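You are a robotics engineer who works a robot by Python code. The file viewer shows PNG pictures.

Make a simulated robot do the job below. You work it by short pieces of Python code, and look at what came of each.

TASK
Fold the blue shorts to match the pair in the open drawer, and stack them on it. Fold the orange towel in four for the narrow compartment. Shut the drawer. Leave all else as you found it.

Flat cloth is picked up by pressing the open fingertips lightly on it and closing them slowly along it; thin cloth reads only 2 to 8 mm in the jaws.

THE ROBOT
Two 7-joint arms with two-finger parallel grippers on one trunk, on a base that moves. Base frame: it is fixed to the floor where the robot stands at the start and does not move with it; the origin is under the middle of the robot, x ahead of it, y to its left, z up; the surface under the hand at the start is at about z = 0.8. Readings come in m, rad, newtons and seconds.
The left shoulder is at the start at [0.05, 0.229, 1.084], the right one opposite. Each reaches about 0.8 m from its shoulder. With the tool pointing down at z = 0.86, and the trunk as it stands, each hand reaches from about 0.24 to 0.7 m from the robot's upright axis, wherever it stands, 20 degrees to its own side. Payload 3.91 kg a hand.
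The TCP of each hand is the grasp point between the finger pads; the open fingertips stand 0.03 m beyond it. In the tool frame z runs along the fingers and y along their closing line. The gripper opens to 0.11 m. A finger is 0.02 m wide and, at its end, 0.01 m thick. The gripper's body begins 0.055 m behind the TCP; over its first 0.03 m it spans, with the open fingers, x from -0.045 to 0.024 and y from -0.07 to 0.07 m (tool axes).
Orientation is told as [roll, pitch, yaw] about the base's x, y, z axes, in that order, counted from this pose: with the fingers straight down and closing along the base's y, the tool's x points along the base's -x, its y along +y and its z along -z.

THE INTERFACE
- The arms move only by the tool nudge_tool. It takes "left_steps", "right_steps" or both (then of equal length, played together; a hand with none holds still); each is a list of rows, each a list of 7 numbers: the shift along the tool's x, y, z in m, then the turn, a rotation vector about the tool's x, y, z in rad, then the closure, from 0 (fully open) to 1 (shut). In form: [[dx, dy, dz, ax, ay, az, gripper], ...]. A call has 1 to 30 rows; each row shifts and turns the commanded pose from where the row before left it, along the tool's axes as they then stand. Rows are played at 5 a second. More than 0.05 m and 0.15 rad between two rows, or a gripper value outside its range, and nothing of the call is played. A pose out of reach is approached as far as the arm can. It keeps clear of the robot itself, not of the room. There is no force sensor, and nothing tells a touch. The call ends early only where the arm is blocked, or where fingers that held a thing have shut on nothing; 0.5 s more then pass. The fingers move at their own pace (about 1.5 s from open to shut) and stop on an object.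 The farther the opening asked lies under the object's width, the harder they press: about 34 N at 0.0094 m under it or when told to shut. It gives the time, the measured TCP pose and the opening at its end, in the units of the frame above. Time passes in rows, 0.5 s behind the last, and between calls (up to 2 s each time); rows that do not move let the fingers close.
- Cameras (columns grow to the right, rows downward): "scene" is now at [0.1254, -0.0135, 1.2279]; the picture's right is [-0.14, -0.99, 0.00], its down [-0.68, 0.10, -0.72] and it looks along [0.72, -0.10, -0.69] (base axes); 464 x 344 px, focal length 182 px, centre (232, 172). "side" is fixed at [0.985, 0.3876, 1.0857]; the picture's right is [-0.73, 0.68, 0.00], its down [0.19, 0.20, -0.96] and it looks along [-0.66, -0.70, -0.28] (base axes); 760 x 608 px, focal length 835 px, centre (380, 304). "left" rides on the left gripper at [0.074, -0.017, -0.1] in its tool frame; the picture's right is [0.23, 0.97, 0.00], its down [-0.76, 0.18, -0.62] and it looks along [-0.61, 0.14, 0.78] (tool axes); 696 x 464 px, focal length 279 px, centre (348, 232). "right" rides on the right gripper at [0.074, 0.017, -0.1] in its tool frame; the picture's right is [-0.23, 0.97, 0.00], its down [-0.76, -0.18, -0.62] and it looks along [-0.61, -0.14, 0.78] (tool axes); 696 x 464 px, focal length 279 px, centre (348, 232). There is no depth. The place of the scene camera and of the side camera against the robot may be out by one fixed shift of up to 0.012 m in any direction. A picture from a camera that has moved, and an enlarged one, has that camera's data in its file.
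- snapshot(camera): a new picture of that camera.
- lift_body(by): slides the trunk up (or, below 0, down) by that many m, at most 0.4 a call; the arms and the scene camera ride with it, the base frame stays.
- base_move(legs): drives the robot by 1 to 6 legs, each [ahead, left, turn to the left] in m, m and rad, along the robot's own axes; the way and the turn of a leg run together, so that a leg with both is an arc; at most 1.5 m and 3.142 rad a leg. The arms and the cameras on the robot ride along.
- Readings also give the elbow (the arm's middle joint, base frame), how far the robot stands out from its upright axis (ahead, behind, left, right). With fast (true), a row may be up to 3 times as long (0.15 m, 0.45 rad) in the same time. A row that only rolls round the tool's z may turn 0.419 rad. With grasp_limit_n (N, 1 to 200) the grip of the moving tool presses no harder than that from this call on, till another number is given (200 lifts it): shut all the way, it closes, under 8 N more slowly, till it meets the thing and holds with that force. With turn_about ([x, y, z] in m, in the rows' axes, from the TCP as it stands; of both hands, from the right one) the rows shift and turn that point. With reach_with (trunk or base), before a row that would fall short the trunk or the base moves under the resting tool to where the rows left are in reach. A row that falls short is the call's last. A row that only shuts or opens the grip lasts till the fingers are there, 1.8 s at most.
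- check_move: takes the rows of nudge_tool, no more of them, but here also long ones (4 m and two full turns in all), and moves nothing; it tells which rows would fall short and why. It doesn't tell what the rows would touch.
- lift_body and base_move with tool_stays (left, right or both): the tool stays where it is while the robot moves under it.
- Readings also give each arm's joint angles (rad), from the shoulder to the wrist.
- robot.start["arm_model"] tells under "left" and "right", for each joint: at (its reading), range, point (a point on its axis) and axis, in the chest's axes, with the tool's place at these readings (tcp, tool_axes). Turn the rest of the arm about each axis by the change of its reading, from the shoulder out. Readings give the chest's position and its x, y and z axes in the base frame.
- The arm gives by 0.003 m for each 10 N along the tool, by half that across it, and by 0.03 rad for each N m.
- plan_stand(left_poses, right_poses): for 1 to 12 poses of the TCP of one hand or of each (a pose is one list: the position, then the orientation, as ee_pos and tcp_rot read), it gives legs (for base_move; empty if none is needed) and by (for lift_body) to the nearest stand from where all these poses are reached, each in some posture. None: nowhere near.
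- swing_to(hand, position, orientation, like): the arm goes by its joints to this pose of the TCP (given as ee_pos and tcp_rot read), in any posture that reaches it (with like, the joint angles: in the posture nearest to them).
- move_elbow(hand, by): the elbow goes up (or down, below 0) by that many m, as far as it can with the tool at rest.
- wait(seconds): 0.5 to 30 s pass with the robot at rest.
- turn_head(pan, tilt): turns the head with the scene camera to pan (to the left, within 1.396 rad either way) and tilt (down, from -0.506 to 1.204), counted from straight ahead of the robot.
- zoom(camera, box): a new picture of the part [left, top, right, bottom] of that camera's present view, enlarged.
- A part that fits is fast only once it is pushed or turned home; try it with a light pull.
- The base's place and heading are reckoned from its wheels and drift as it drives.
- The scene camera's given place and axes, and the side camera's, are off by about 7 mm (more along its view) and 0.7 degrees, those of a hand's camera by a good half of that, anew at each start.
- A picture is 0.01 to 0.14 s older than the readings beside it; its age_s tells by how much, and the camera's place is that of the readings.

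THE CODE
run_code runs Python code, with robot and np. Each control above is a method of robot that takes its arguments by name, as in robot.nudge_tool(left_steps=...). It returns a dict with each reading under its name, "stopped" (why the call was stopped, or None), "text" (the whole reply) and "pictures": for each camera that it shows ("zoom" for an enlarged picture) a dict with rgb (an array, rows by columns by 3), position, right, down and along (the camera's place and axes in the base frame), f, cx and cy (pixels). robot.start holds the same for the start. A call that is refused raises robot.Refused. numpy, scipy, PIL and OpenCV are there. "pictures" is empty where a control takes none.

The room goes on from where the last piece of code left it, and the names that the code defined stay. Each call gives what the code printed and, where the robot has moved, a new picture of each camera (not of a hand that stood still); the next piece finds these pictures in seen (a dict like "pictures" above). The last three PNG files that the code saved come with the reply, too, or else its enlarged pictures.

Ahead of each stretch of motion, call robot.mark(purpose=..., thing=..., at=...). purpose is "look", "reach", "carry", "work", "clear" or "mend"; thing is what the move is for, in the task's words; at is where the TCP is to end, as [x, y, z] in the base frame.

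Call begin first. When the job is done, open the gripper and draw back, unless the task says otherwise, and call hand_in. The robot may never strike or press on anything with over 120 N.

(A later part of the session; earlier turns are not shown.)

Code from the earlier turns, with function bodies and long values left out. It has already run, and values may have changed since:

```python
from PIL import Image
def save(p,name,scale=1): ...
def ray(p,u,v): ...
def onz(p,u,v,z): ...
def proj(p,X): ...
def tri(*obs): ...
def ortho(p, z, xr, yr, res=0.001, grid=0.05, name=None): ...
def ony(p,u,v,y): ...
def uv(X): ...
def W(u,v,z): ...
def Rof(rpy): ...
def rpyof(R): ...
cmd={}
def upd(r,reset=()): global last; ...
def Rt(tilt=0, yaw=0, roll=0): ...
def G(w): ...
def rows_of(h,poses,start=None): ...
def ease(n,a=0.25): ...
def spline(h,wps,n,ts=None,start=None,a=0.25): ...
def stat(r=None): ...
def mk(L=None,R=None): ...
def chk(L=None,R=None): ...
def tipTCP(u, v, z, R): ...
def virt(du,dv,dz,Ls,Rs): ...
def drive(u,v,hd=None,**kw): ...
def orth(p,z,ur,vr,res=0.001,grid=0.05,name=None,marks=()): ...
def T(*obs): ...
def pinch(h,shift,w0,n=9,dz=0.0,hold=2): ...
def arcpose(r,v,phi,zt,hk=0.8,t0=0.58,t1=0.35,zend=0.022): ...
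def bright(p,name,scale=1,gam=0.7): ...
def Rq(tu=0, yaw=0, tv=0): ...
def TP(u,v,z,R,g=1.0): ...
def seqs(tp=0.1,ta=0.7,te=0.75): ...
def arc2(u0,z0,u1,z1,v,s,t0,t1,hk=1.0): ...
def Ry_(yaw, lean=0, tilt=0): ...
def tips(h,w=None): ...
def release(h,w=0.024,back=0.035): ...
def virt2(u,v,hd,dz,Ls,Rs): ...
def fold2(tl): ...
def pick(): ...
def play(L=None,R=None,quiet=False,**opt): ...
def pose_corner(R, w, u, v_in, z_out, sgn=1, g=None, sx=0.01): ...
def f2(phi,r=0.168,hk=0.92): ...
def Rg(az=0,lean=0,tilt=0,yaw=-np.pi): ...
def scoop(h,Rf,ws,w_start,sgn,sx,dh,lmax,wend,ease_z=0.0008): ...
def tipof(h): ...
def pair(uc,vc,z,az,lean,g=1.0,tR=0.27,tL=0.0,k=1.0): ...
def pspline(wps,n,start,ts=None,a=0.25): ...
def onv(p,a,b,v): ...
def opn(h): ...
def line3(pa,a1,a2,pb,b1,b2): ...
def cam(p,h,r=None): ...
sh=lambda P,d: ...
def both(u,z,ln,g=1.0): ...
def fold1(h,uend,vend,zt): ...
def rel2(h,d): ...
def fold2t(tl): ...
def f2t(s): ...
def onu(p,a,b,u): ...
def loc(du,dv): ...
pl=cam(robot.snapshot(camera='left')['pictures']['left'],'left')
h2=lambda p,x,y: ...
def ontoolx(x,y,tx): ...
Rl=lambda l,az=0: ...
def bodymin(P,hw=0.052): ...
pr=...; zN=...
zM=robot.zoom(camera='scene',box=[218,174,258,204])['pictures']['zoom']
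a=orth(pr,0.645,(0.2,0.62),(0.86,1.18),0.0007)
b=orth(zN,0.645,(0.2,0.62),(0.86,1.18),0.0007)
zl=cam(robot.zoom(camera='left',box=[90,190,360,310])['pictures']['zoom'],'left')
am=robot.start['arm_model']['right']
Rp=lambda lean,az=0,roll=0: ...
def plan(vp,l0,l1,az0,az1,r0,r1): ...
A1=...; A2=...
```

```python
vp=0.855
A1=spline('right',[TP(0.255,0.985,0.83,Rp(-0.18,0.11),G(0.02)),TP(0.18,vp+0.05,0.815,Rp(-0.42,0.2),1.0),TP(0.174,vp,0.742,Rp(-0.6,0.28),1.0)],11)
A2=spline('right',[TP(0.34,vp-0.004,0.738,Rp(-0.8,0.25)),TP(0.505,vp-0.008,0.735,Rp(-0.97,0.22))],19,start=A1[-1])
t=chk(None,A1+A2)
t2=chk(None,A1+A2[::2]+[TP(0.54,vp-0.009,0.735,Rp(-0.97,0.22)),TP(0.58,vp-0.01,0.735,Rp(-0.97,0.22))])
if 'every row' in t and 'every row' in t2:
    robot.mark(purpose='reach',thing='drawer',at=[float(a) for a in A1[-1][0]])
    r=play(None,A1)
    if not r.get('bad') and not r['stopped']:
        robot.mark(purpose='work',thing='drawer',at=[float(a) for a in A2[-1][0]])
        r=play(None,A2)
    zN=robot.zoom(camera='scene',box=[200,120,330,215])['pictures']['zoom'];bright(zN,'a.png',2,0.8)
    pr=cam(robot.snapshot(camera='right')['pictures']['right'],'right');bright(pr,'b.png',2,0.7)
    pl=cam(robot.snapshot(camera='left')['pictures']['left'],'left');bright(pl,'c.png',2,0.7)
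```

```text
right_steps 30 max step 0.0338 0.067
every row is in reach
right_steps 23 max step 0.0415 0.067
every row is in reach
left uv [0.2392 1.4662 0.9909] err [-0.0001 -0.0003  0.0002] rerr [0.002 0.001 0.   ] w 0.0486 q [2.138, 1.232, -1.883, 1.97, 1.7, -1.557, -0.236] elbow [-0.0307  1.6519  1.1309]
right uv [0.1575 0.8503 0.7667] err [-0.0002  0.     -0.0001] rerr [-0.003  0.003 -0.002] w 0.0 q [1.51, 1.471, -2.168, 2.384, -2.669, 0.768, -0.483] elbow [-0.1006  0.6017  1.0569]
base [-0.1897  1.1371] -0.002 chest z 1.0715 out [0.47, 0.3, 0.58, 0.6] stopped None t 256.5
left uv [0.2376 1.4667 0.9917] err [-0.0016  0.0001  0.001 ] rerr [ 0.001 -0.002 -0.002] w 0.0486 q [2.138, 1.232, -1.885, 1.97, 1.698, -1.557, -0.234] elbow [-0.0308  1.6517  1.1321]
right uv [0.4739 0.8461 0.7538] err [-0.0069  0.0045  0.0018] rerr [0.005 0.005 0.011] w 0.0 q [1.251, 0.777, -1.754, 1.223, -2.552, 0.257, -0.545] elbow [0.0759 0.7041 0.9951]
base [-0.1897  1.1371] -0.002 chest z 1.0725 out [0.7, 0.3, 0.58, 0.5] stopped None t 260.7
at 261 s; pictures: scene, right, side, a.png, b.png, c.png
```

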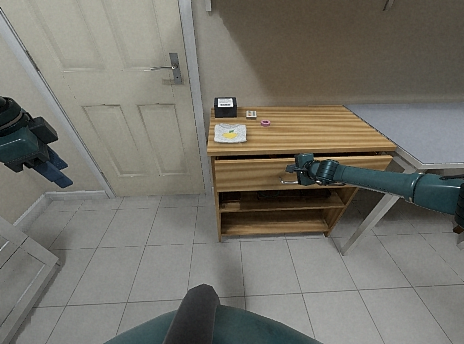

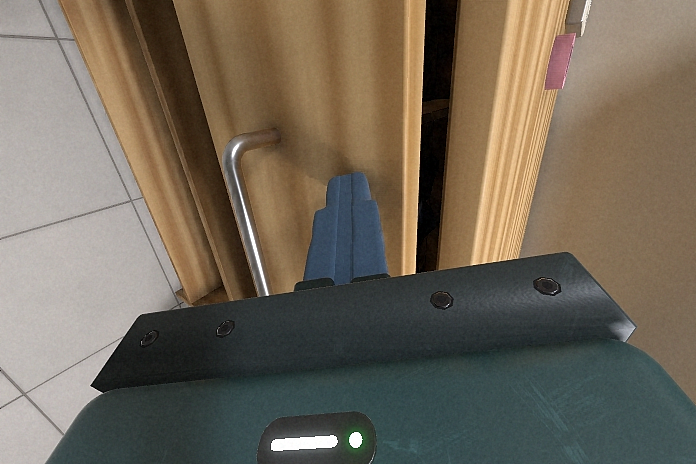

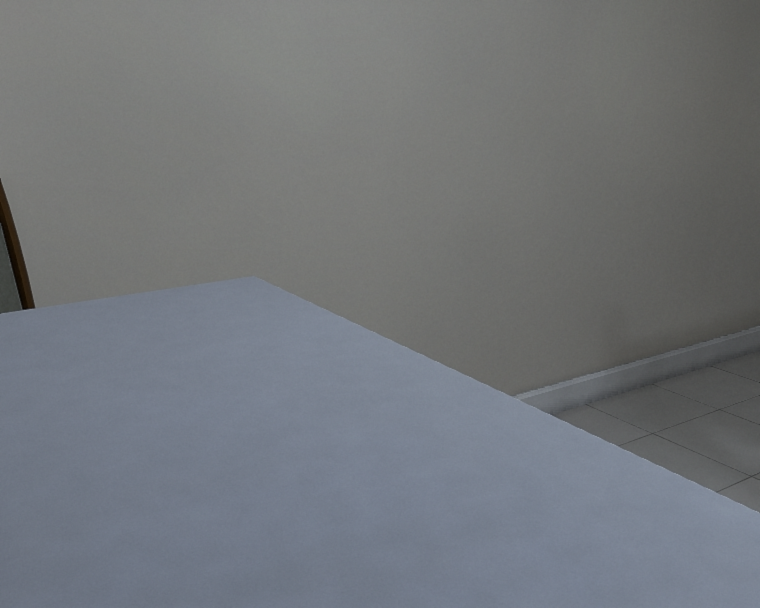

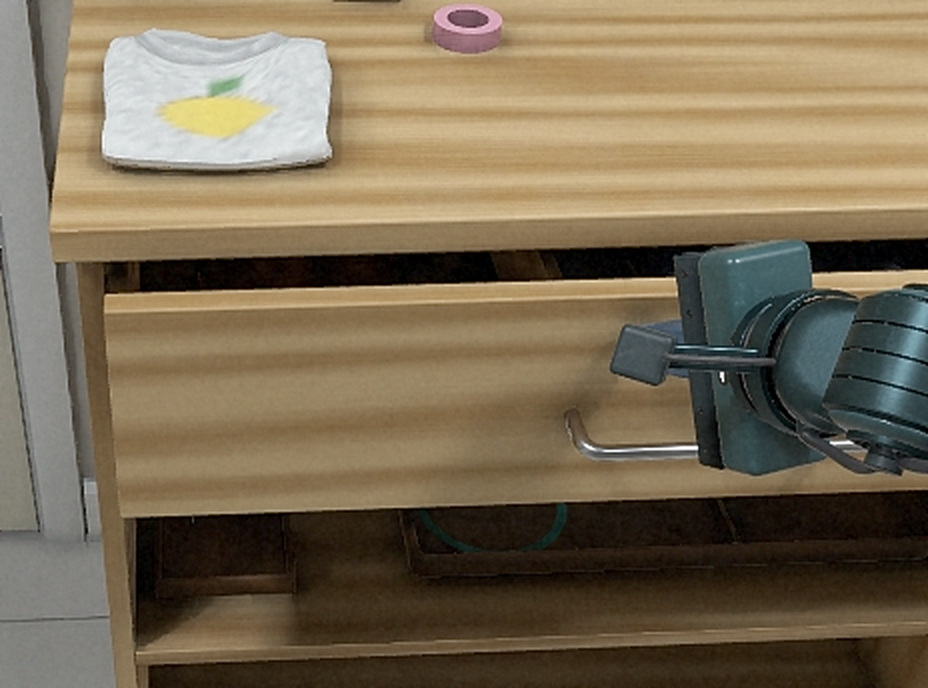

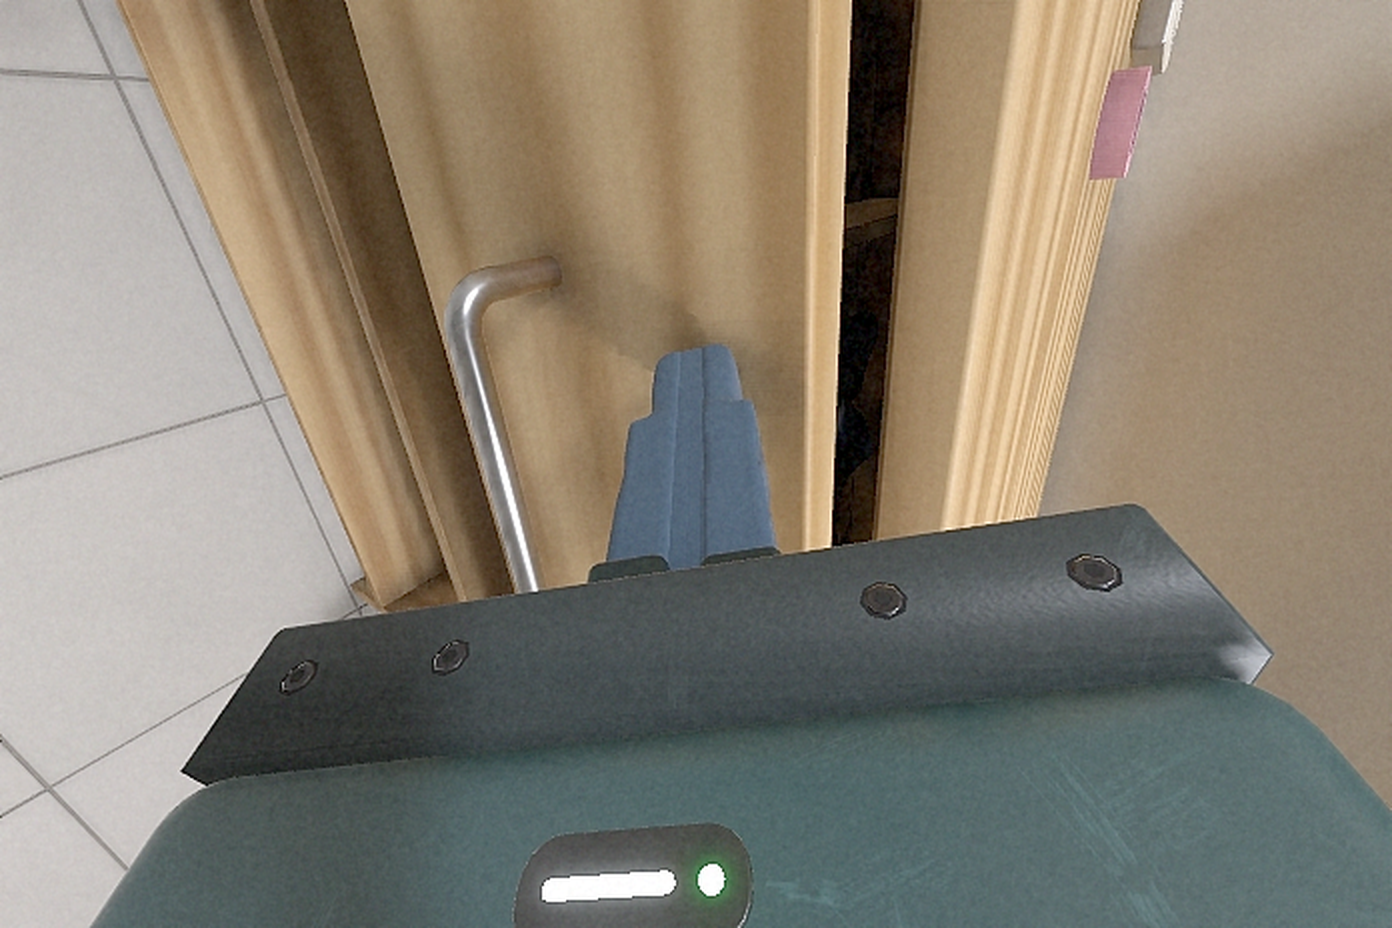

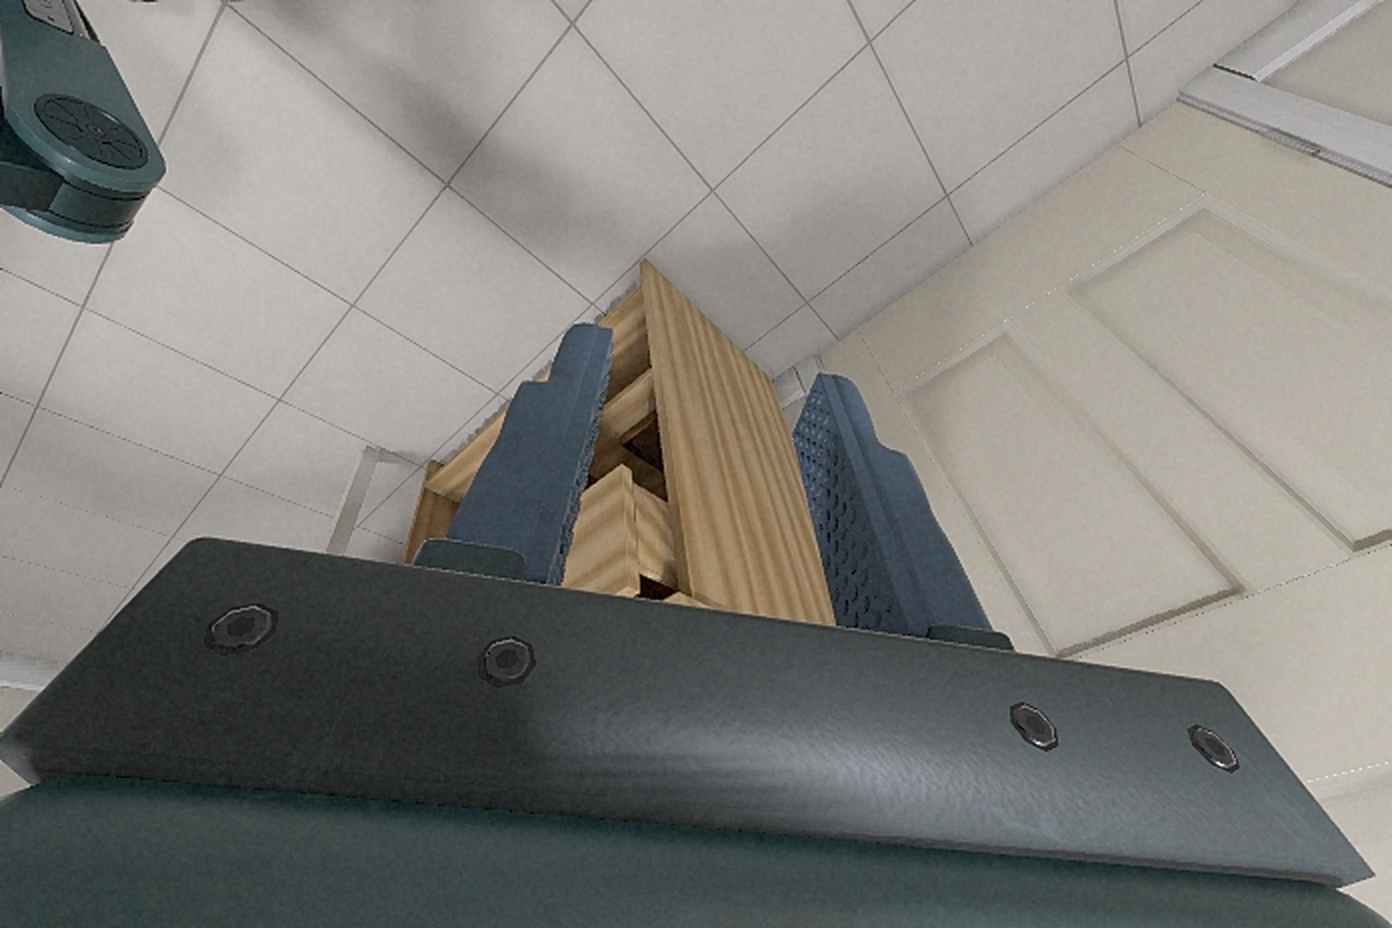

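```python
print('panel bottom front left',T(h2(zN,121,517),h2(pl,622,464)))
print('panel edge',[np.round(onv(pl,x/2,y/2,1.167),3) for x,y in ((622,464),(628,530),(631,470),(637,590))])
print('carcass edge',[np.round(onv(pl,x/2,y/2,1.167),3) for x,y in ((678,590),(668,500),(655,400))],[np.round(onv(pl,x/2,y/2,1.186),3) for x,y in ((689,590),(677,500))])
print('carcass foot',T(h2(pl,645,262),(robot.snapshot(camera='scene')['pictures']['scene'],219,242)))
print('top edge',uv(onz(zN,51/2,233/2,0.80)),uv(onz(zN,900/2,211/2,0.80)),'panel top front',uv(onz(zN,105/2,312/2,0.775)),uv(onz(zN,660/2,296/2,0.775)))
zl=cam(robot.zoom(camera='left',box=[270,200,380,310])['pictures']['zoom'],'left');bright(zl,'c.png',1.5,0.75)
```

```text
panel bottom front left (array([0.5084, 1.1646, 0.6074]), array([0.0057, 0.0057]))
panel edge [array([0.509, 1.167, 0.615]), array([0.513, 1.167, 0.712]), array([0.524, 1.167, 0.616]), array([0.521, 1.167, 0.783])]
carcass edge [array([0.586, 1.167, 0.76 ]), array([0.587, 1.167, 0.63 ]), array([0.586, 1.167, 0.437])] [array([0.581, 1.186, 0.771]), array([0.581, 1.186, 0.646])]
carcass foot (array([0.5852, 1.1805, 0.0105]), array([0.0105, 0.0105]))
top edge [0.5414 1.1942 0.8   ] [0.5331 0.7073 0.8   ] panel top front [0.4996 1.1651 0.775 ] [0.4947 0.8546 0.775 ]
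at 261 s; pictures: c.png
```

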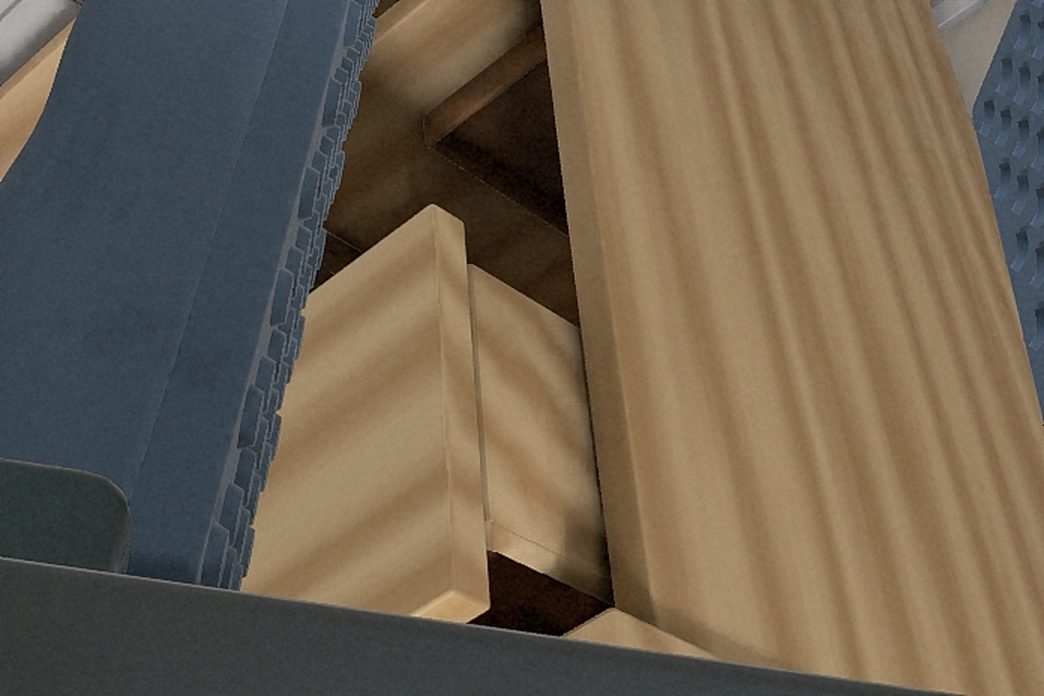

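```python
print('carcass',[np.round(onu(zN,x/2,y/2,0.575),4) for x,y in ((76,264),(104,264),(135,660),(112,660))],'panel',[np.round(onu(zN,x/2,y/2,0.50),4) for x,y in ((105,312),(121,517))])
print('top underside',np.round(onu(zN,54/2,262/2,0.541),4))
def over(P):
    # least distance in u behind the fingertip's front of any gripper point at the height of the cabinet top
    p,R,g=P;pts=[]
    for x in (-0.045,0.024):
        for y in np.linspace(-0.052,0.052,27):
            for z in (-0.055,-0.07): pts.append([x,y,z])
    for x in (-0.01,0.01):
        for z in np.linspace(-0.055,0.03,18):
            w=0.01 if z>0.01 else 0.02
            for y in (-w,w): pts.append([x,y,z])
    for d in np.array(np.meshgrid([-0.02,0.02],[-0.02,0.02],[-0.02,0.02])).reshape(3,-1).T: pts.append(np.array([0.074,0.017,-0.1])+d)
    Q=np.array([uv(p+R@np.array(q)) for q in pts]);f=Q[:,0].max();m=(Q[:,2]>0.772)&(Q[:,2]<0.805)
    return round(f-Q[m,0].max(),3),round(f,4)
print(over(cmd['right']))
for lean,az,roll,z in ((-0.97,0.22,0,0.735),(-1.1,0.22,0,0.728),(-1.2,0.3,0,0.73),(-1.25,0.35,0,0.73),(-1.25,0.4,-0.3,0.73),(-1.25,0.3,0.4,0.73),(-1.3,0.35,0.4,0.73),(-1.2,0.25,0.4,0.728)):
    B=spline('right',[TP(0.545,vp-0.006,z,Rp(lean,az,roll)),TP(0.592,vp-0.007,z,Rp(lean,az,roll))],12)
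    print(lean,az,roll,z,over(B[-1]),robot.check_move(**mk(None,B))['text'][:120])
```

```text
carcass [array([0.575 , 1.1846, 0.7534]), array([0.575 , 1.1677, 0.7526]), array([0.575 , 1.1675, 0.3569]), array([0.575 , 1.186 , 0.3585])] panel [array([0.5   , 1.1651, 0.7747]), array([0.5   , 1.1653, 0.6082])]
top underside [0.541  1.1942 0.7802]
(np.float64(0.027), np.float64(0.5127))
-0.97 0.22 0 0.735 (np.float64(0.027), np.float64(0.5997)) every row is in reach
-1.1 0.22 0 0.728 (np.float64(0.048), np.float64(0.5986)) every row is in reach
-1.2 0.3 0 0.73 (np.float64(0.054), np.float64(0.5984)) every row is in reach
-1.25 0.35 0 0.73 (np.float64(0.053), np.float64(0.5984)) right hand would fall short: row 11, 12 (row 11: the arm is stretched; short by 0.005 m and 0.0 rad; the last pose is in
-1.25 0.4 -0.3 0.73 (np.float64(0.048), np.float64(0.5988)) right hand would fall short: row 11, 12 (row 11: the arm is stretched; short by 0.01 m and 0.0 rad; the last pose is in 
-1.25 0.3 0.4 0.73 (np.float64(0.059), np.float64(0.5975)) right hand would fall short: row 12 (row 12: the arm is stretched; short by 0.003 m and 0.0 rad; the last pose is in rea
-1.3 0.35 0.4 0.73 (np.float64(0.06), np.float64(0.5971)) right hand would fall short: row 11, 12 (row 11: the arm is stretched; short by 0.005 m and 0.0 rad; the last pose is in
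-1.2 0.25 0.4 0.728 (np.float64(0.056), np.float64(0.5979)) every row is in reach
at 261 s; pictures: scene, side
```

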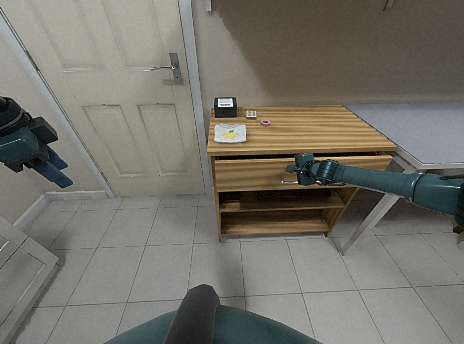

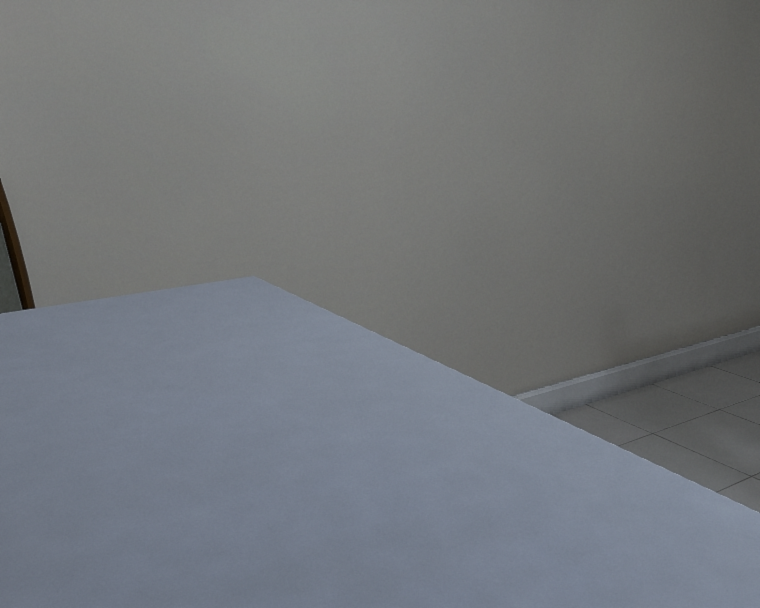

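```python
Rf=Rp(-1.2,0.25,0.2)
B=spline('right',[TP(0.535,vp-0.006,0.731,Rp(-1.15,0.245,0.15)),TP(0.564,vp-0.006,0.729,Rf)],9)
t=chk(None,B);print(over(B[-1]))
if 'every row' in t:
    robot.mark(purpose='work',thing='drawer',at=[float(a) for a in B[-1][0]])
    r=play(None,B)
    zN=robot.zoom(camera='scene',box=[200,120,330,215])['pictures']['zoom'];bright(zN,'a.png',2,0.8)
    zl=cam(robot.zoom(camera='left',box=[270,200,380,310])['pictures']['zoom'],'left');bright(zl,'c.png',1.5,0.75)
```

```text
right_steps 9 max step 0.0127 0.049
every row is in reach
(np.float64(0.056), np.float64(0.5701))
left uv [0.2373 1.4665 0.9917] err [-0.002 -0.     0.001] rerr [ 0.001 -0.002 -0.002] w 0.0486 q [2.138, 1.234, -1.885, 1.97, 1.698, -1.557, -0.234] elbow [-0.0308  1.6517  1.1321]
right uv [0.5319 0.8417 0.7441] err [-0.005  -0.0003  0.0042] rerr [ 0.003 -0.009  0.003] w 0.0 q [1.005, 0.557, -1.337, 0.773, -2.882, -0.051, -0.761] elbow [0.0876 0.7594 0.9288]
base [-0.1898  1.137 ] -0.002 chest z 1.0724 out [0.76, 0.3, 0.58, 0.44] stopped None t 263.0
at 263 s; pictures: scene, right, side, a.png, c.png
```

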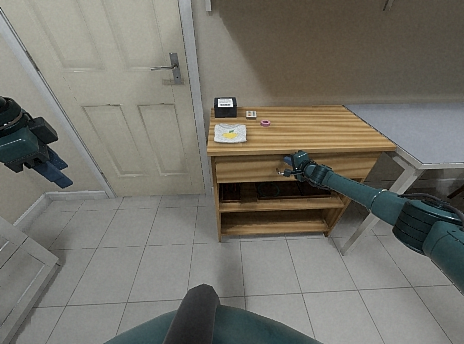

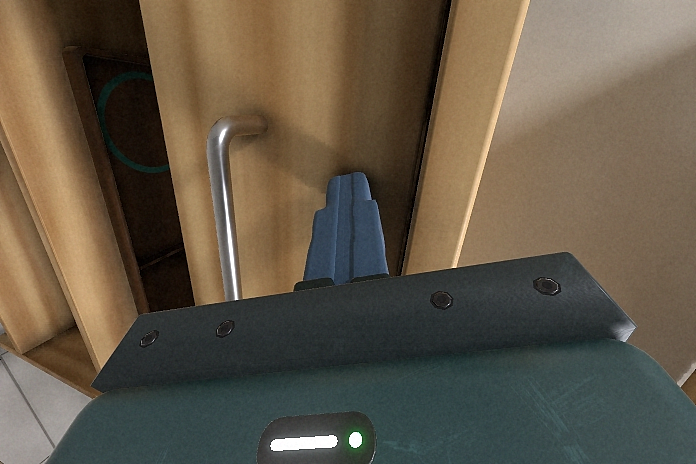

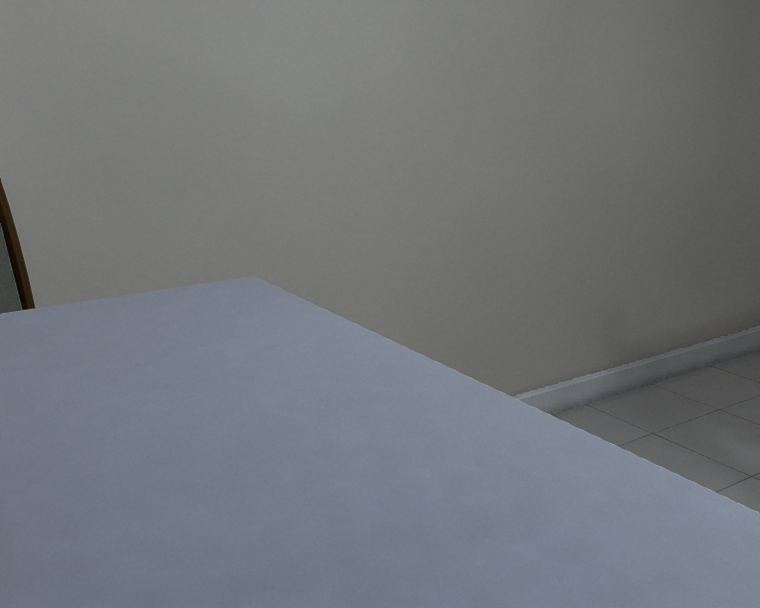

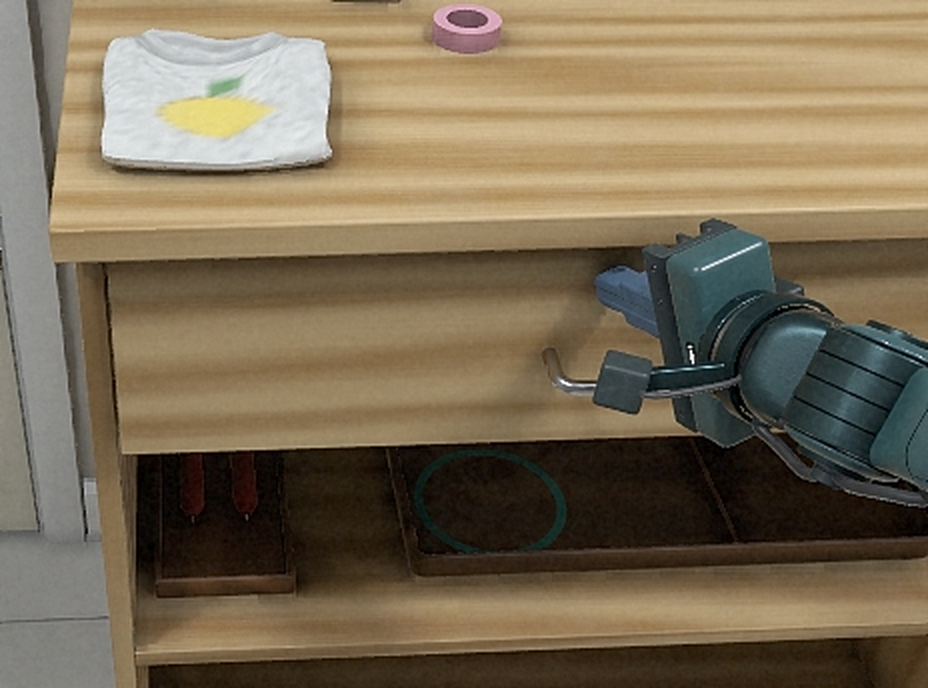

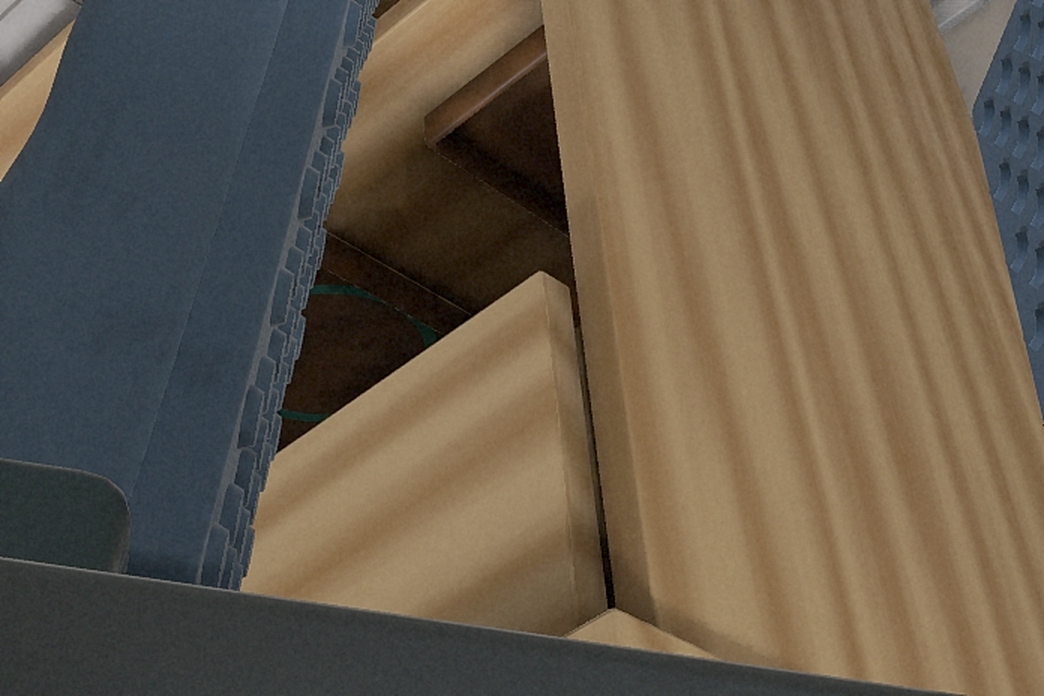

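```python
B=[TP(0.568,vp-0.006,0.730,Rf),TP(0.572,vp-0.006,0.731,Rf),TP(0.575,vp-0.006,0.731,Rf)]
t=chk(None,B)
print([np.round(onv(zl,x/1.5,y/1.5,1.166),4) for x,y in ((541,271),(569,287),(579,322),(612,605),(603,600))])
if 'every row' in t:
    robot.mark(purpose='work',thing='drawer',at=[float(a) for a in B[-1][0]])
    r=play(None,B)
    zl=cam(robot.zoom(camera='left',box=[270,200,380,310])['pictures']['zoom'],'left');bright(zl,'c.png',1.5,0.75)
```

```text
right_steps 3 max step 0.0041 0.0
every row is in reach
[array([0.5681, 1.166 , 0.6163]), array([0.5843, 1.166 , 0.6158]), array([0.5879, 1.166 , 0.6322]), array([0.5869, 1.166 , 0.7608]), array([0.5824, 1.166 , 0.7604])]
left uv [0.2375 1.4664 0.9917] err [-0.0018 -0.0002  0.001 ] rerr [ 0.001 -0.002 -0.002] w 0.0486 q [2.138, 1.232, -1.885, 1.97, 1.698, -1.557, -0.234] elbow [-0.0308  1.6517  1.1321]
right uv [0.5422 0.8417 0.7443] err [-0.0057 -0.0004  0.0024] rerr [ 0.002 -0.004  0.002] w 0.0 q [1.051, 0.511, -1.412, 0.677, -2.861, -0.094, -0.724] elbow [0.0988 0.7724 0.936 ]
base [-0.1898  1.137 ] -0.002 chest z 1.0723 out [0.77, 0.3, 0.58, 0.42] stopped None t 264.0
at 264 s; pictures: scene, right, side, c.png
```

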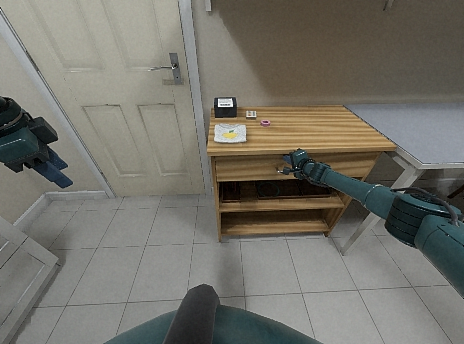

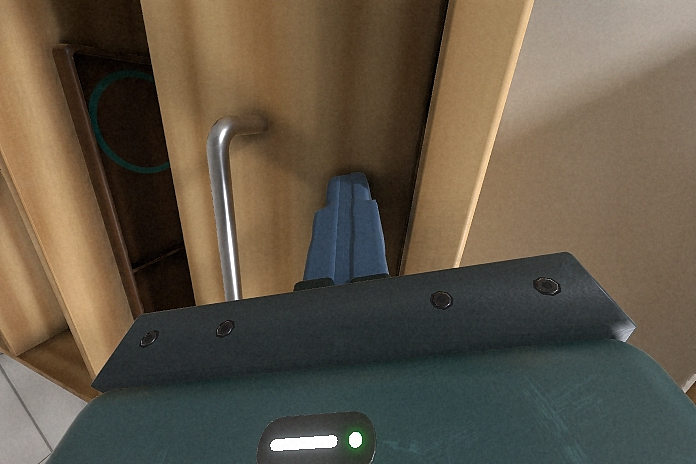

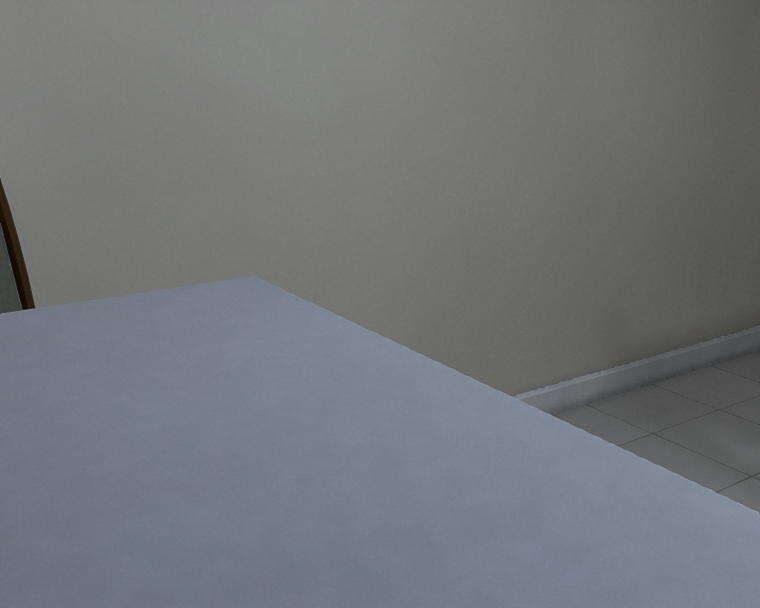

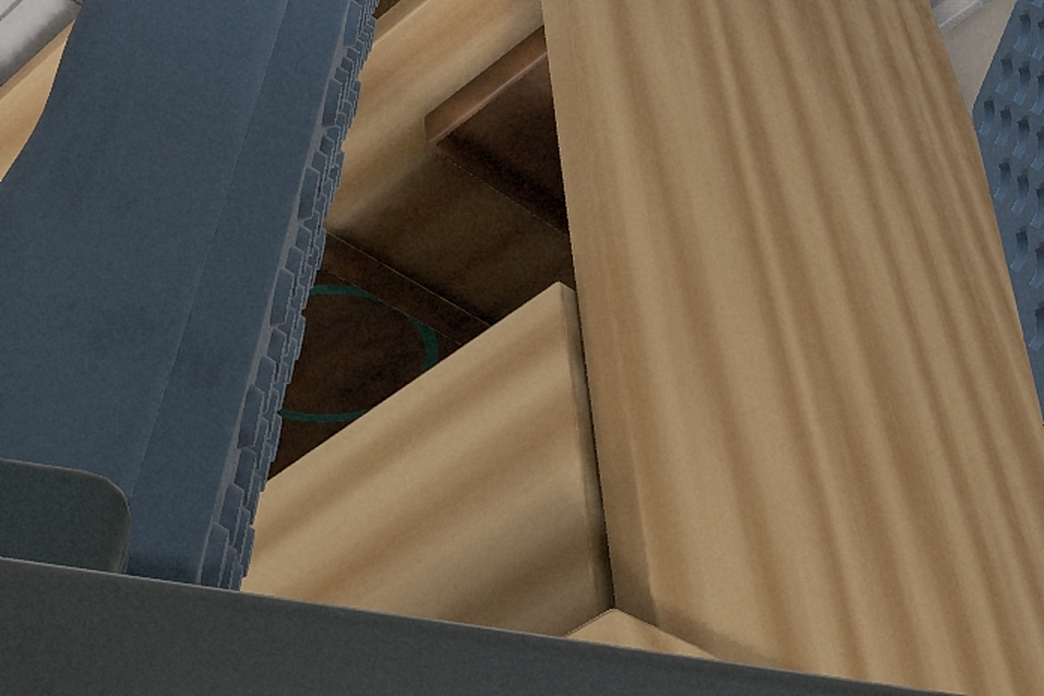

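```python
B=[TP(0.580,vp-0.006,0.731,Rf),TP(0.586,vp-0.006,0.731,Rf),TP(0.590,vp-0.006,0.731,Rf)]
t=chk(None,B)
if 'every row' in t:
    robot.mark(purpose='work',thing='drawer',at=[float(a) for a in B[-1][0]])
    r=play(None,B)
    zl=cam(robot.zoom(camera='left',box=[270,200,380,310])['pictures']['zoom'],'left');bright(zl,'c.png',1.5,0.75)
    zN=robot.zoom(camera='scene',box=[200,120,400,215])['pictures']['zoom'];bright(zN,'a.png',2,0.8)
```

```text
right_steps 3 max step 0.006 0.0
every row is in reach
NOTE stopped in row 3 (right hand): the arm was blocked; the commanded pose is now the measured one ['right']  .156]
stands out: [0.78, 0.3, 0.58, 0.41]
chest position: [-0.016, 1.1548, 1.0724]
chest axes: [[0.9865, -0.1637, 0.0025], [0.1637, 0.9865, -0.0004], [-0.0024, 0.0008, 1.0]]
head pan, tilt: [-0.052, 0.723]
stopped in row 3 (right hand): the arm was blocked; the commanded pose is now the measured one
left uv [0.2375 1.4667 0.9917] err [-0.0017  0.0001  0.001 ] rerr [ 0.001 -0.002  0.   ] w 0.0486 q [2.138, 1.232, -1.885, 1.97, 1.698, -1.557, -0.234] elbow [-0.0308  1.6517  1.1321]
right uv [0.548  0.8405 0.7428] err [-0.0149 -0.0016  0.0009] rerr [ 0.001 -0.011  0.021] w 0.0004 q [1.075, 0.471, -1.477, 0.581, -2.834, -0.169, -0.707] elbow [0.107  0.7837 0.9379]
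base [-0.1893  1.137 ] -0.002 chest z 1.0724 out [0.78, 0.3, 0.58, 0.41] stopped stopped in row 3 (right hand): the arm was blocked; the commanded pose is now the measured one t 265.4
at 265 s; pictures: scene, right, side, c.png, a.png
```

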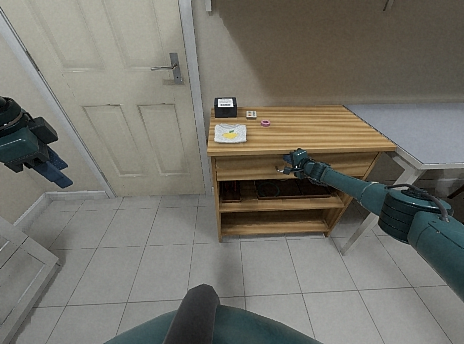

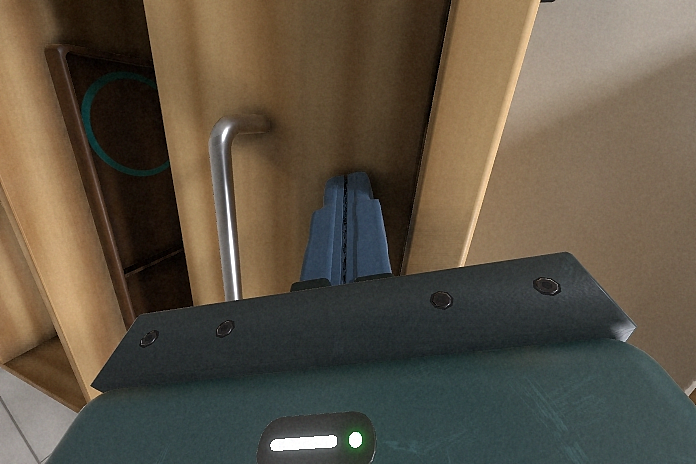

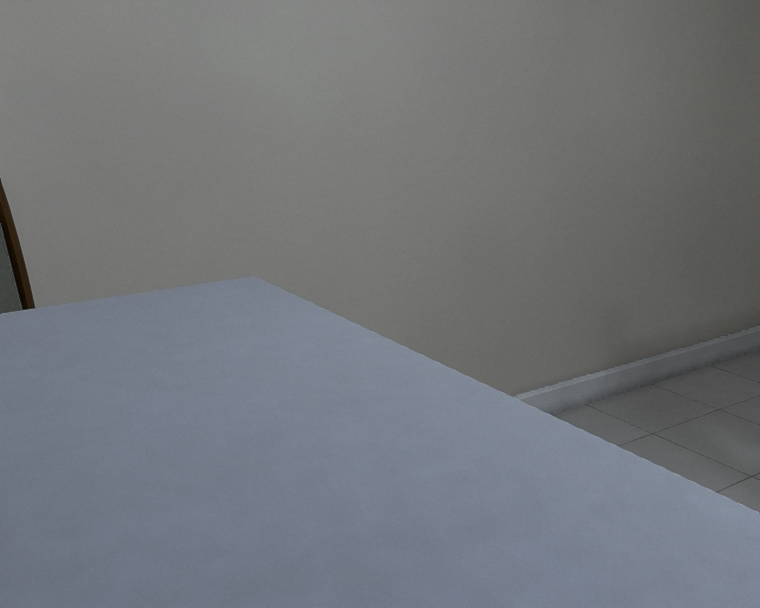

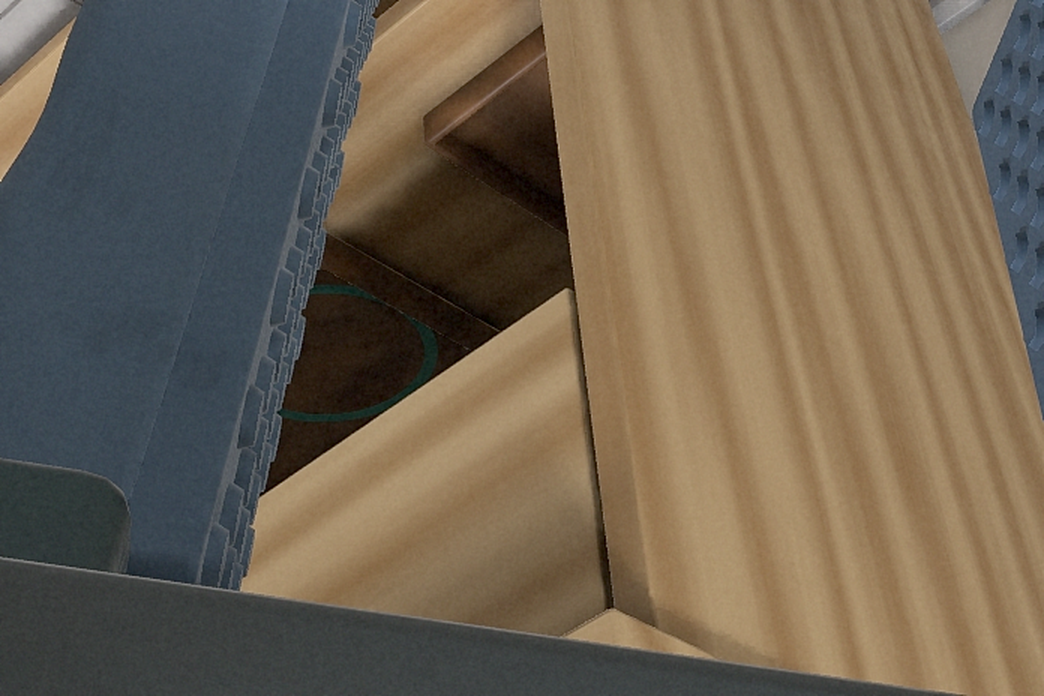

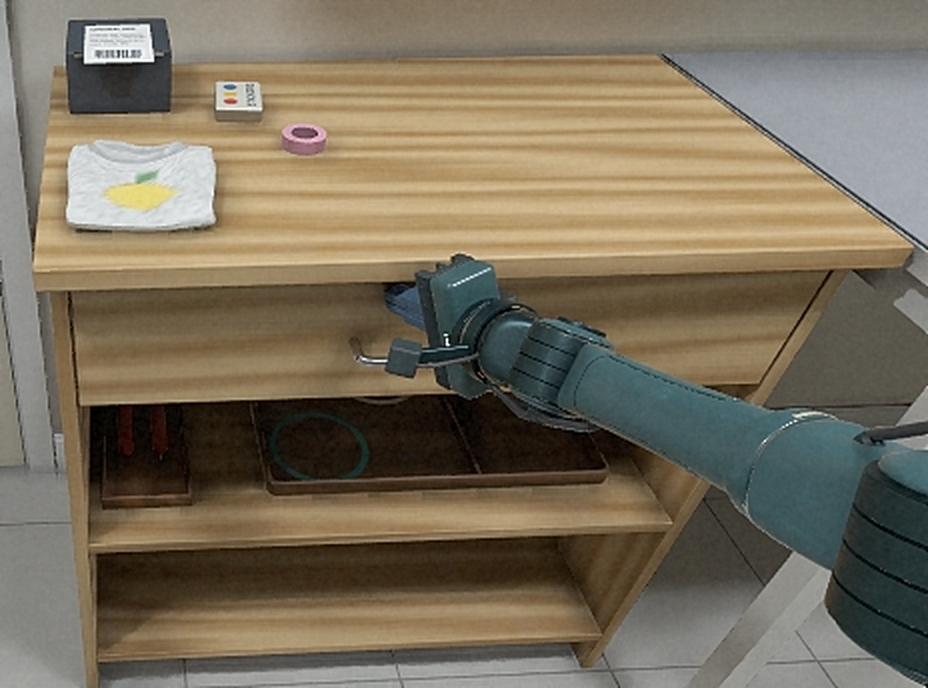

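```python
cmd['right']=(cmd['right'][0],cmd['right'][1],1.0)
C=spline('right',[TP(0.50,0.845,0.742,Rp(-1.08,0.24,0.15),1.0),TP(0.42,0.85,0.79,Rp(-0.85,0.22,0.08),0.5),TP(0.33,0.86,0.86,Rp(-0.6,0.2,0),0.0)],14)
Lc=[(cmd['left'][0],cmd['left'][1],cmd['left'][2])]*len(C)
t=chk(None,C)
if 'every row' in t:
    robot.mark(purpose='clear',thing='drawer',at=[float(a) for a in C[-1][0]])
    r=play(None,C)
    zl=cam(robot.zoom(camera='left',box=[270,200,380,310])['pictures']['zoom'],'left');bright(zl,'c.png',1.5,0.75)
    zN=robot.zoom(camera='scene',box=[200,90,410,245])['pictures']['zoom'];bright(zN,'a.png',2,0.8)
```

```text
right_steps 14 max step 0.0255 0.067
every row is in reach
left uv [0.2392 1.466  0.9906] err [-0.0001 -0.0005 -0.0001] rerr [ 0.002  0.001 -0.002] w 0.0486 q [2.136, 1.234, -1.885, 1.972, 1.696, -1.555, -0.234] elbow [-0.0308  1.6517  1.1321]
right uv [0.3175 0.8594 0.8828] err [ 0.0041  0.0027 -0.002 ] rerr [-0.     0.005 -0.006] w 0.1083 q [1.218, 1.14, -1.258, 1.993, -2.073, 1.143, -0.876] elbow [-0.0071  0.6334  1.0281]
base [-0.1897  1.1371] -0.002 chest z 1.073 out [0.58, 0.3, 0.58, 0.57] stopped None t 269.0
at 269 s; pictures: scene, right, side, c.png, a.png
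```

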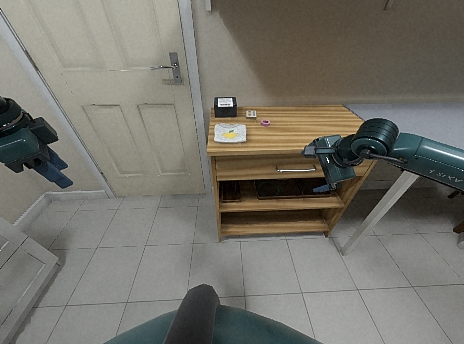

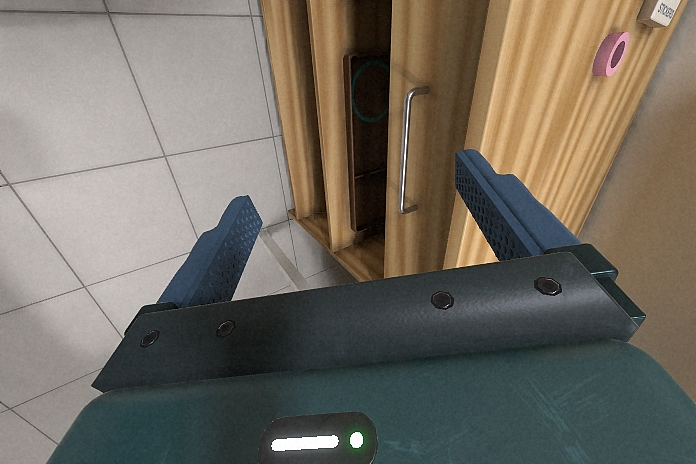

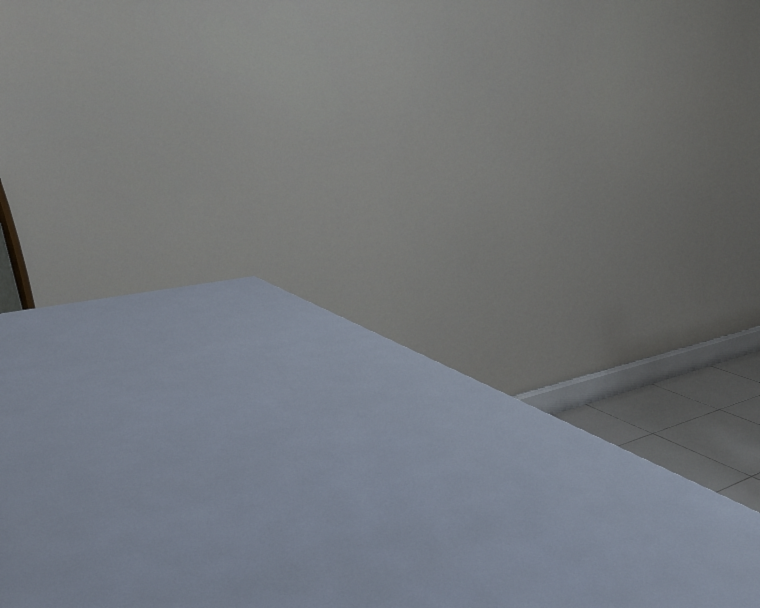

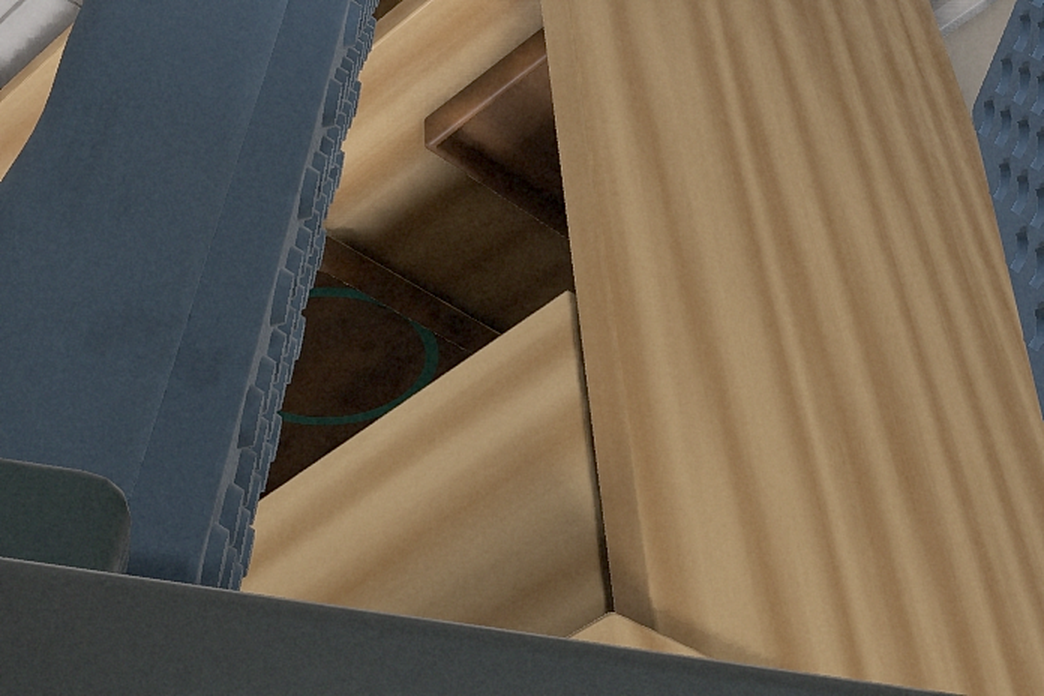

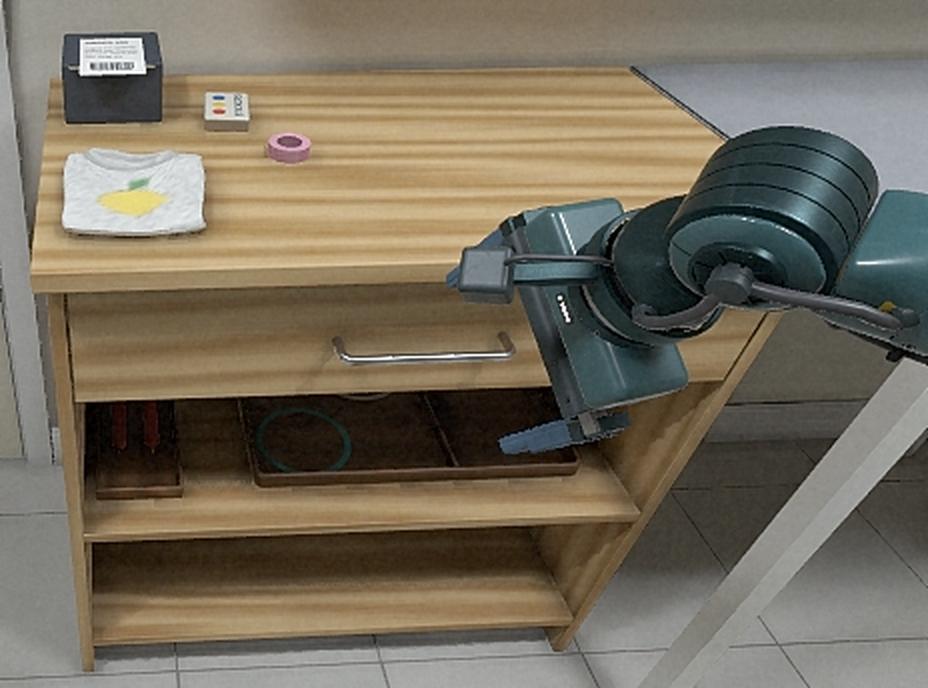

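Request:
hand_in()

```text
Handed in.
```

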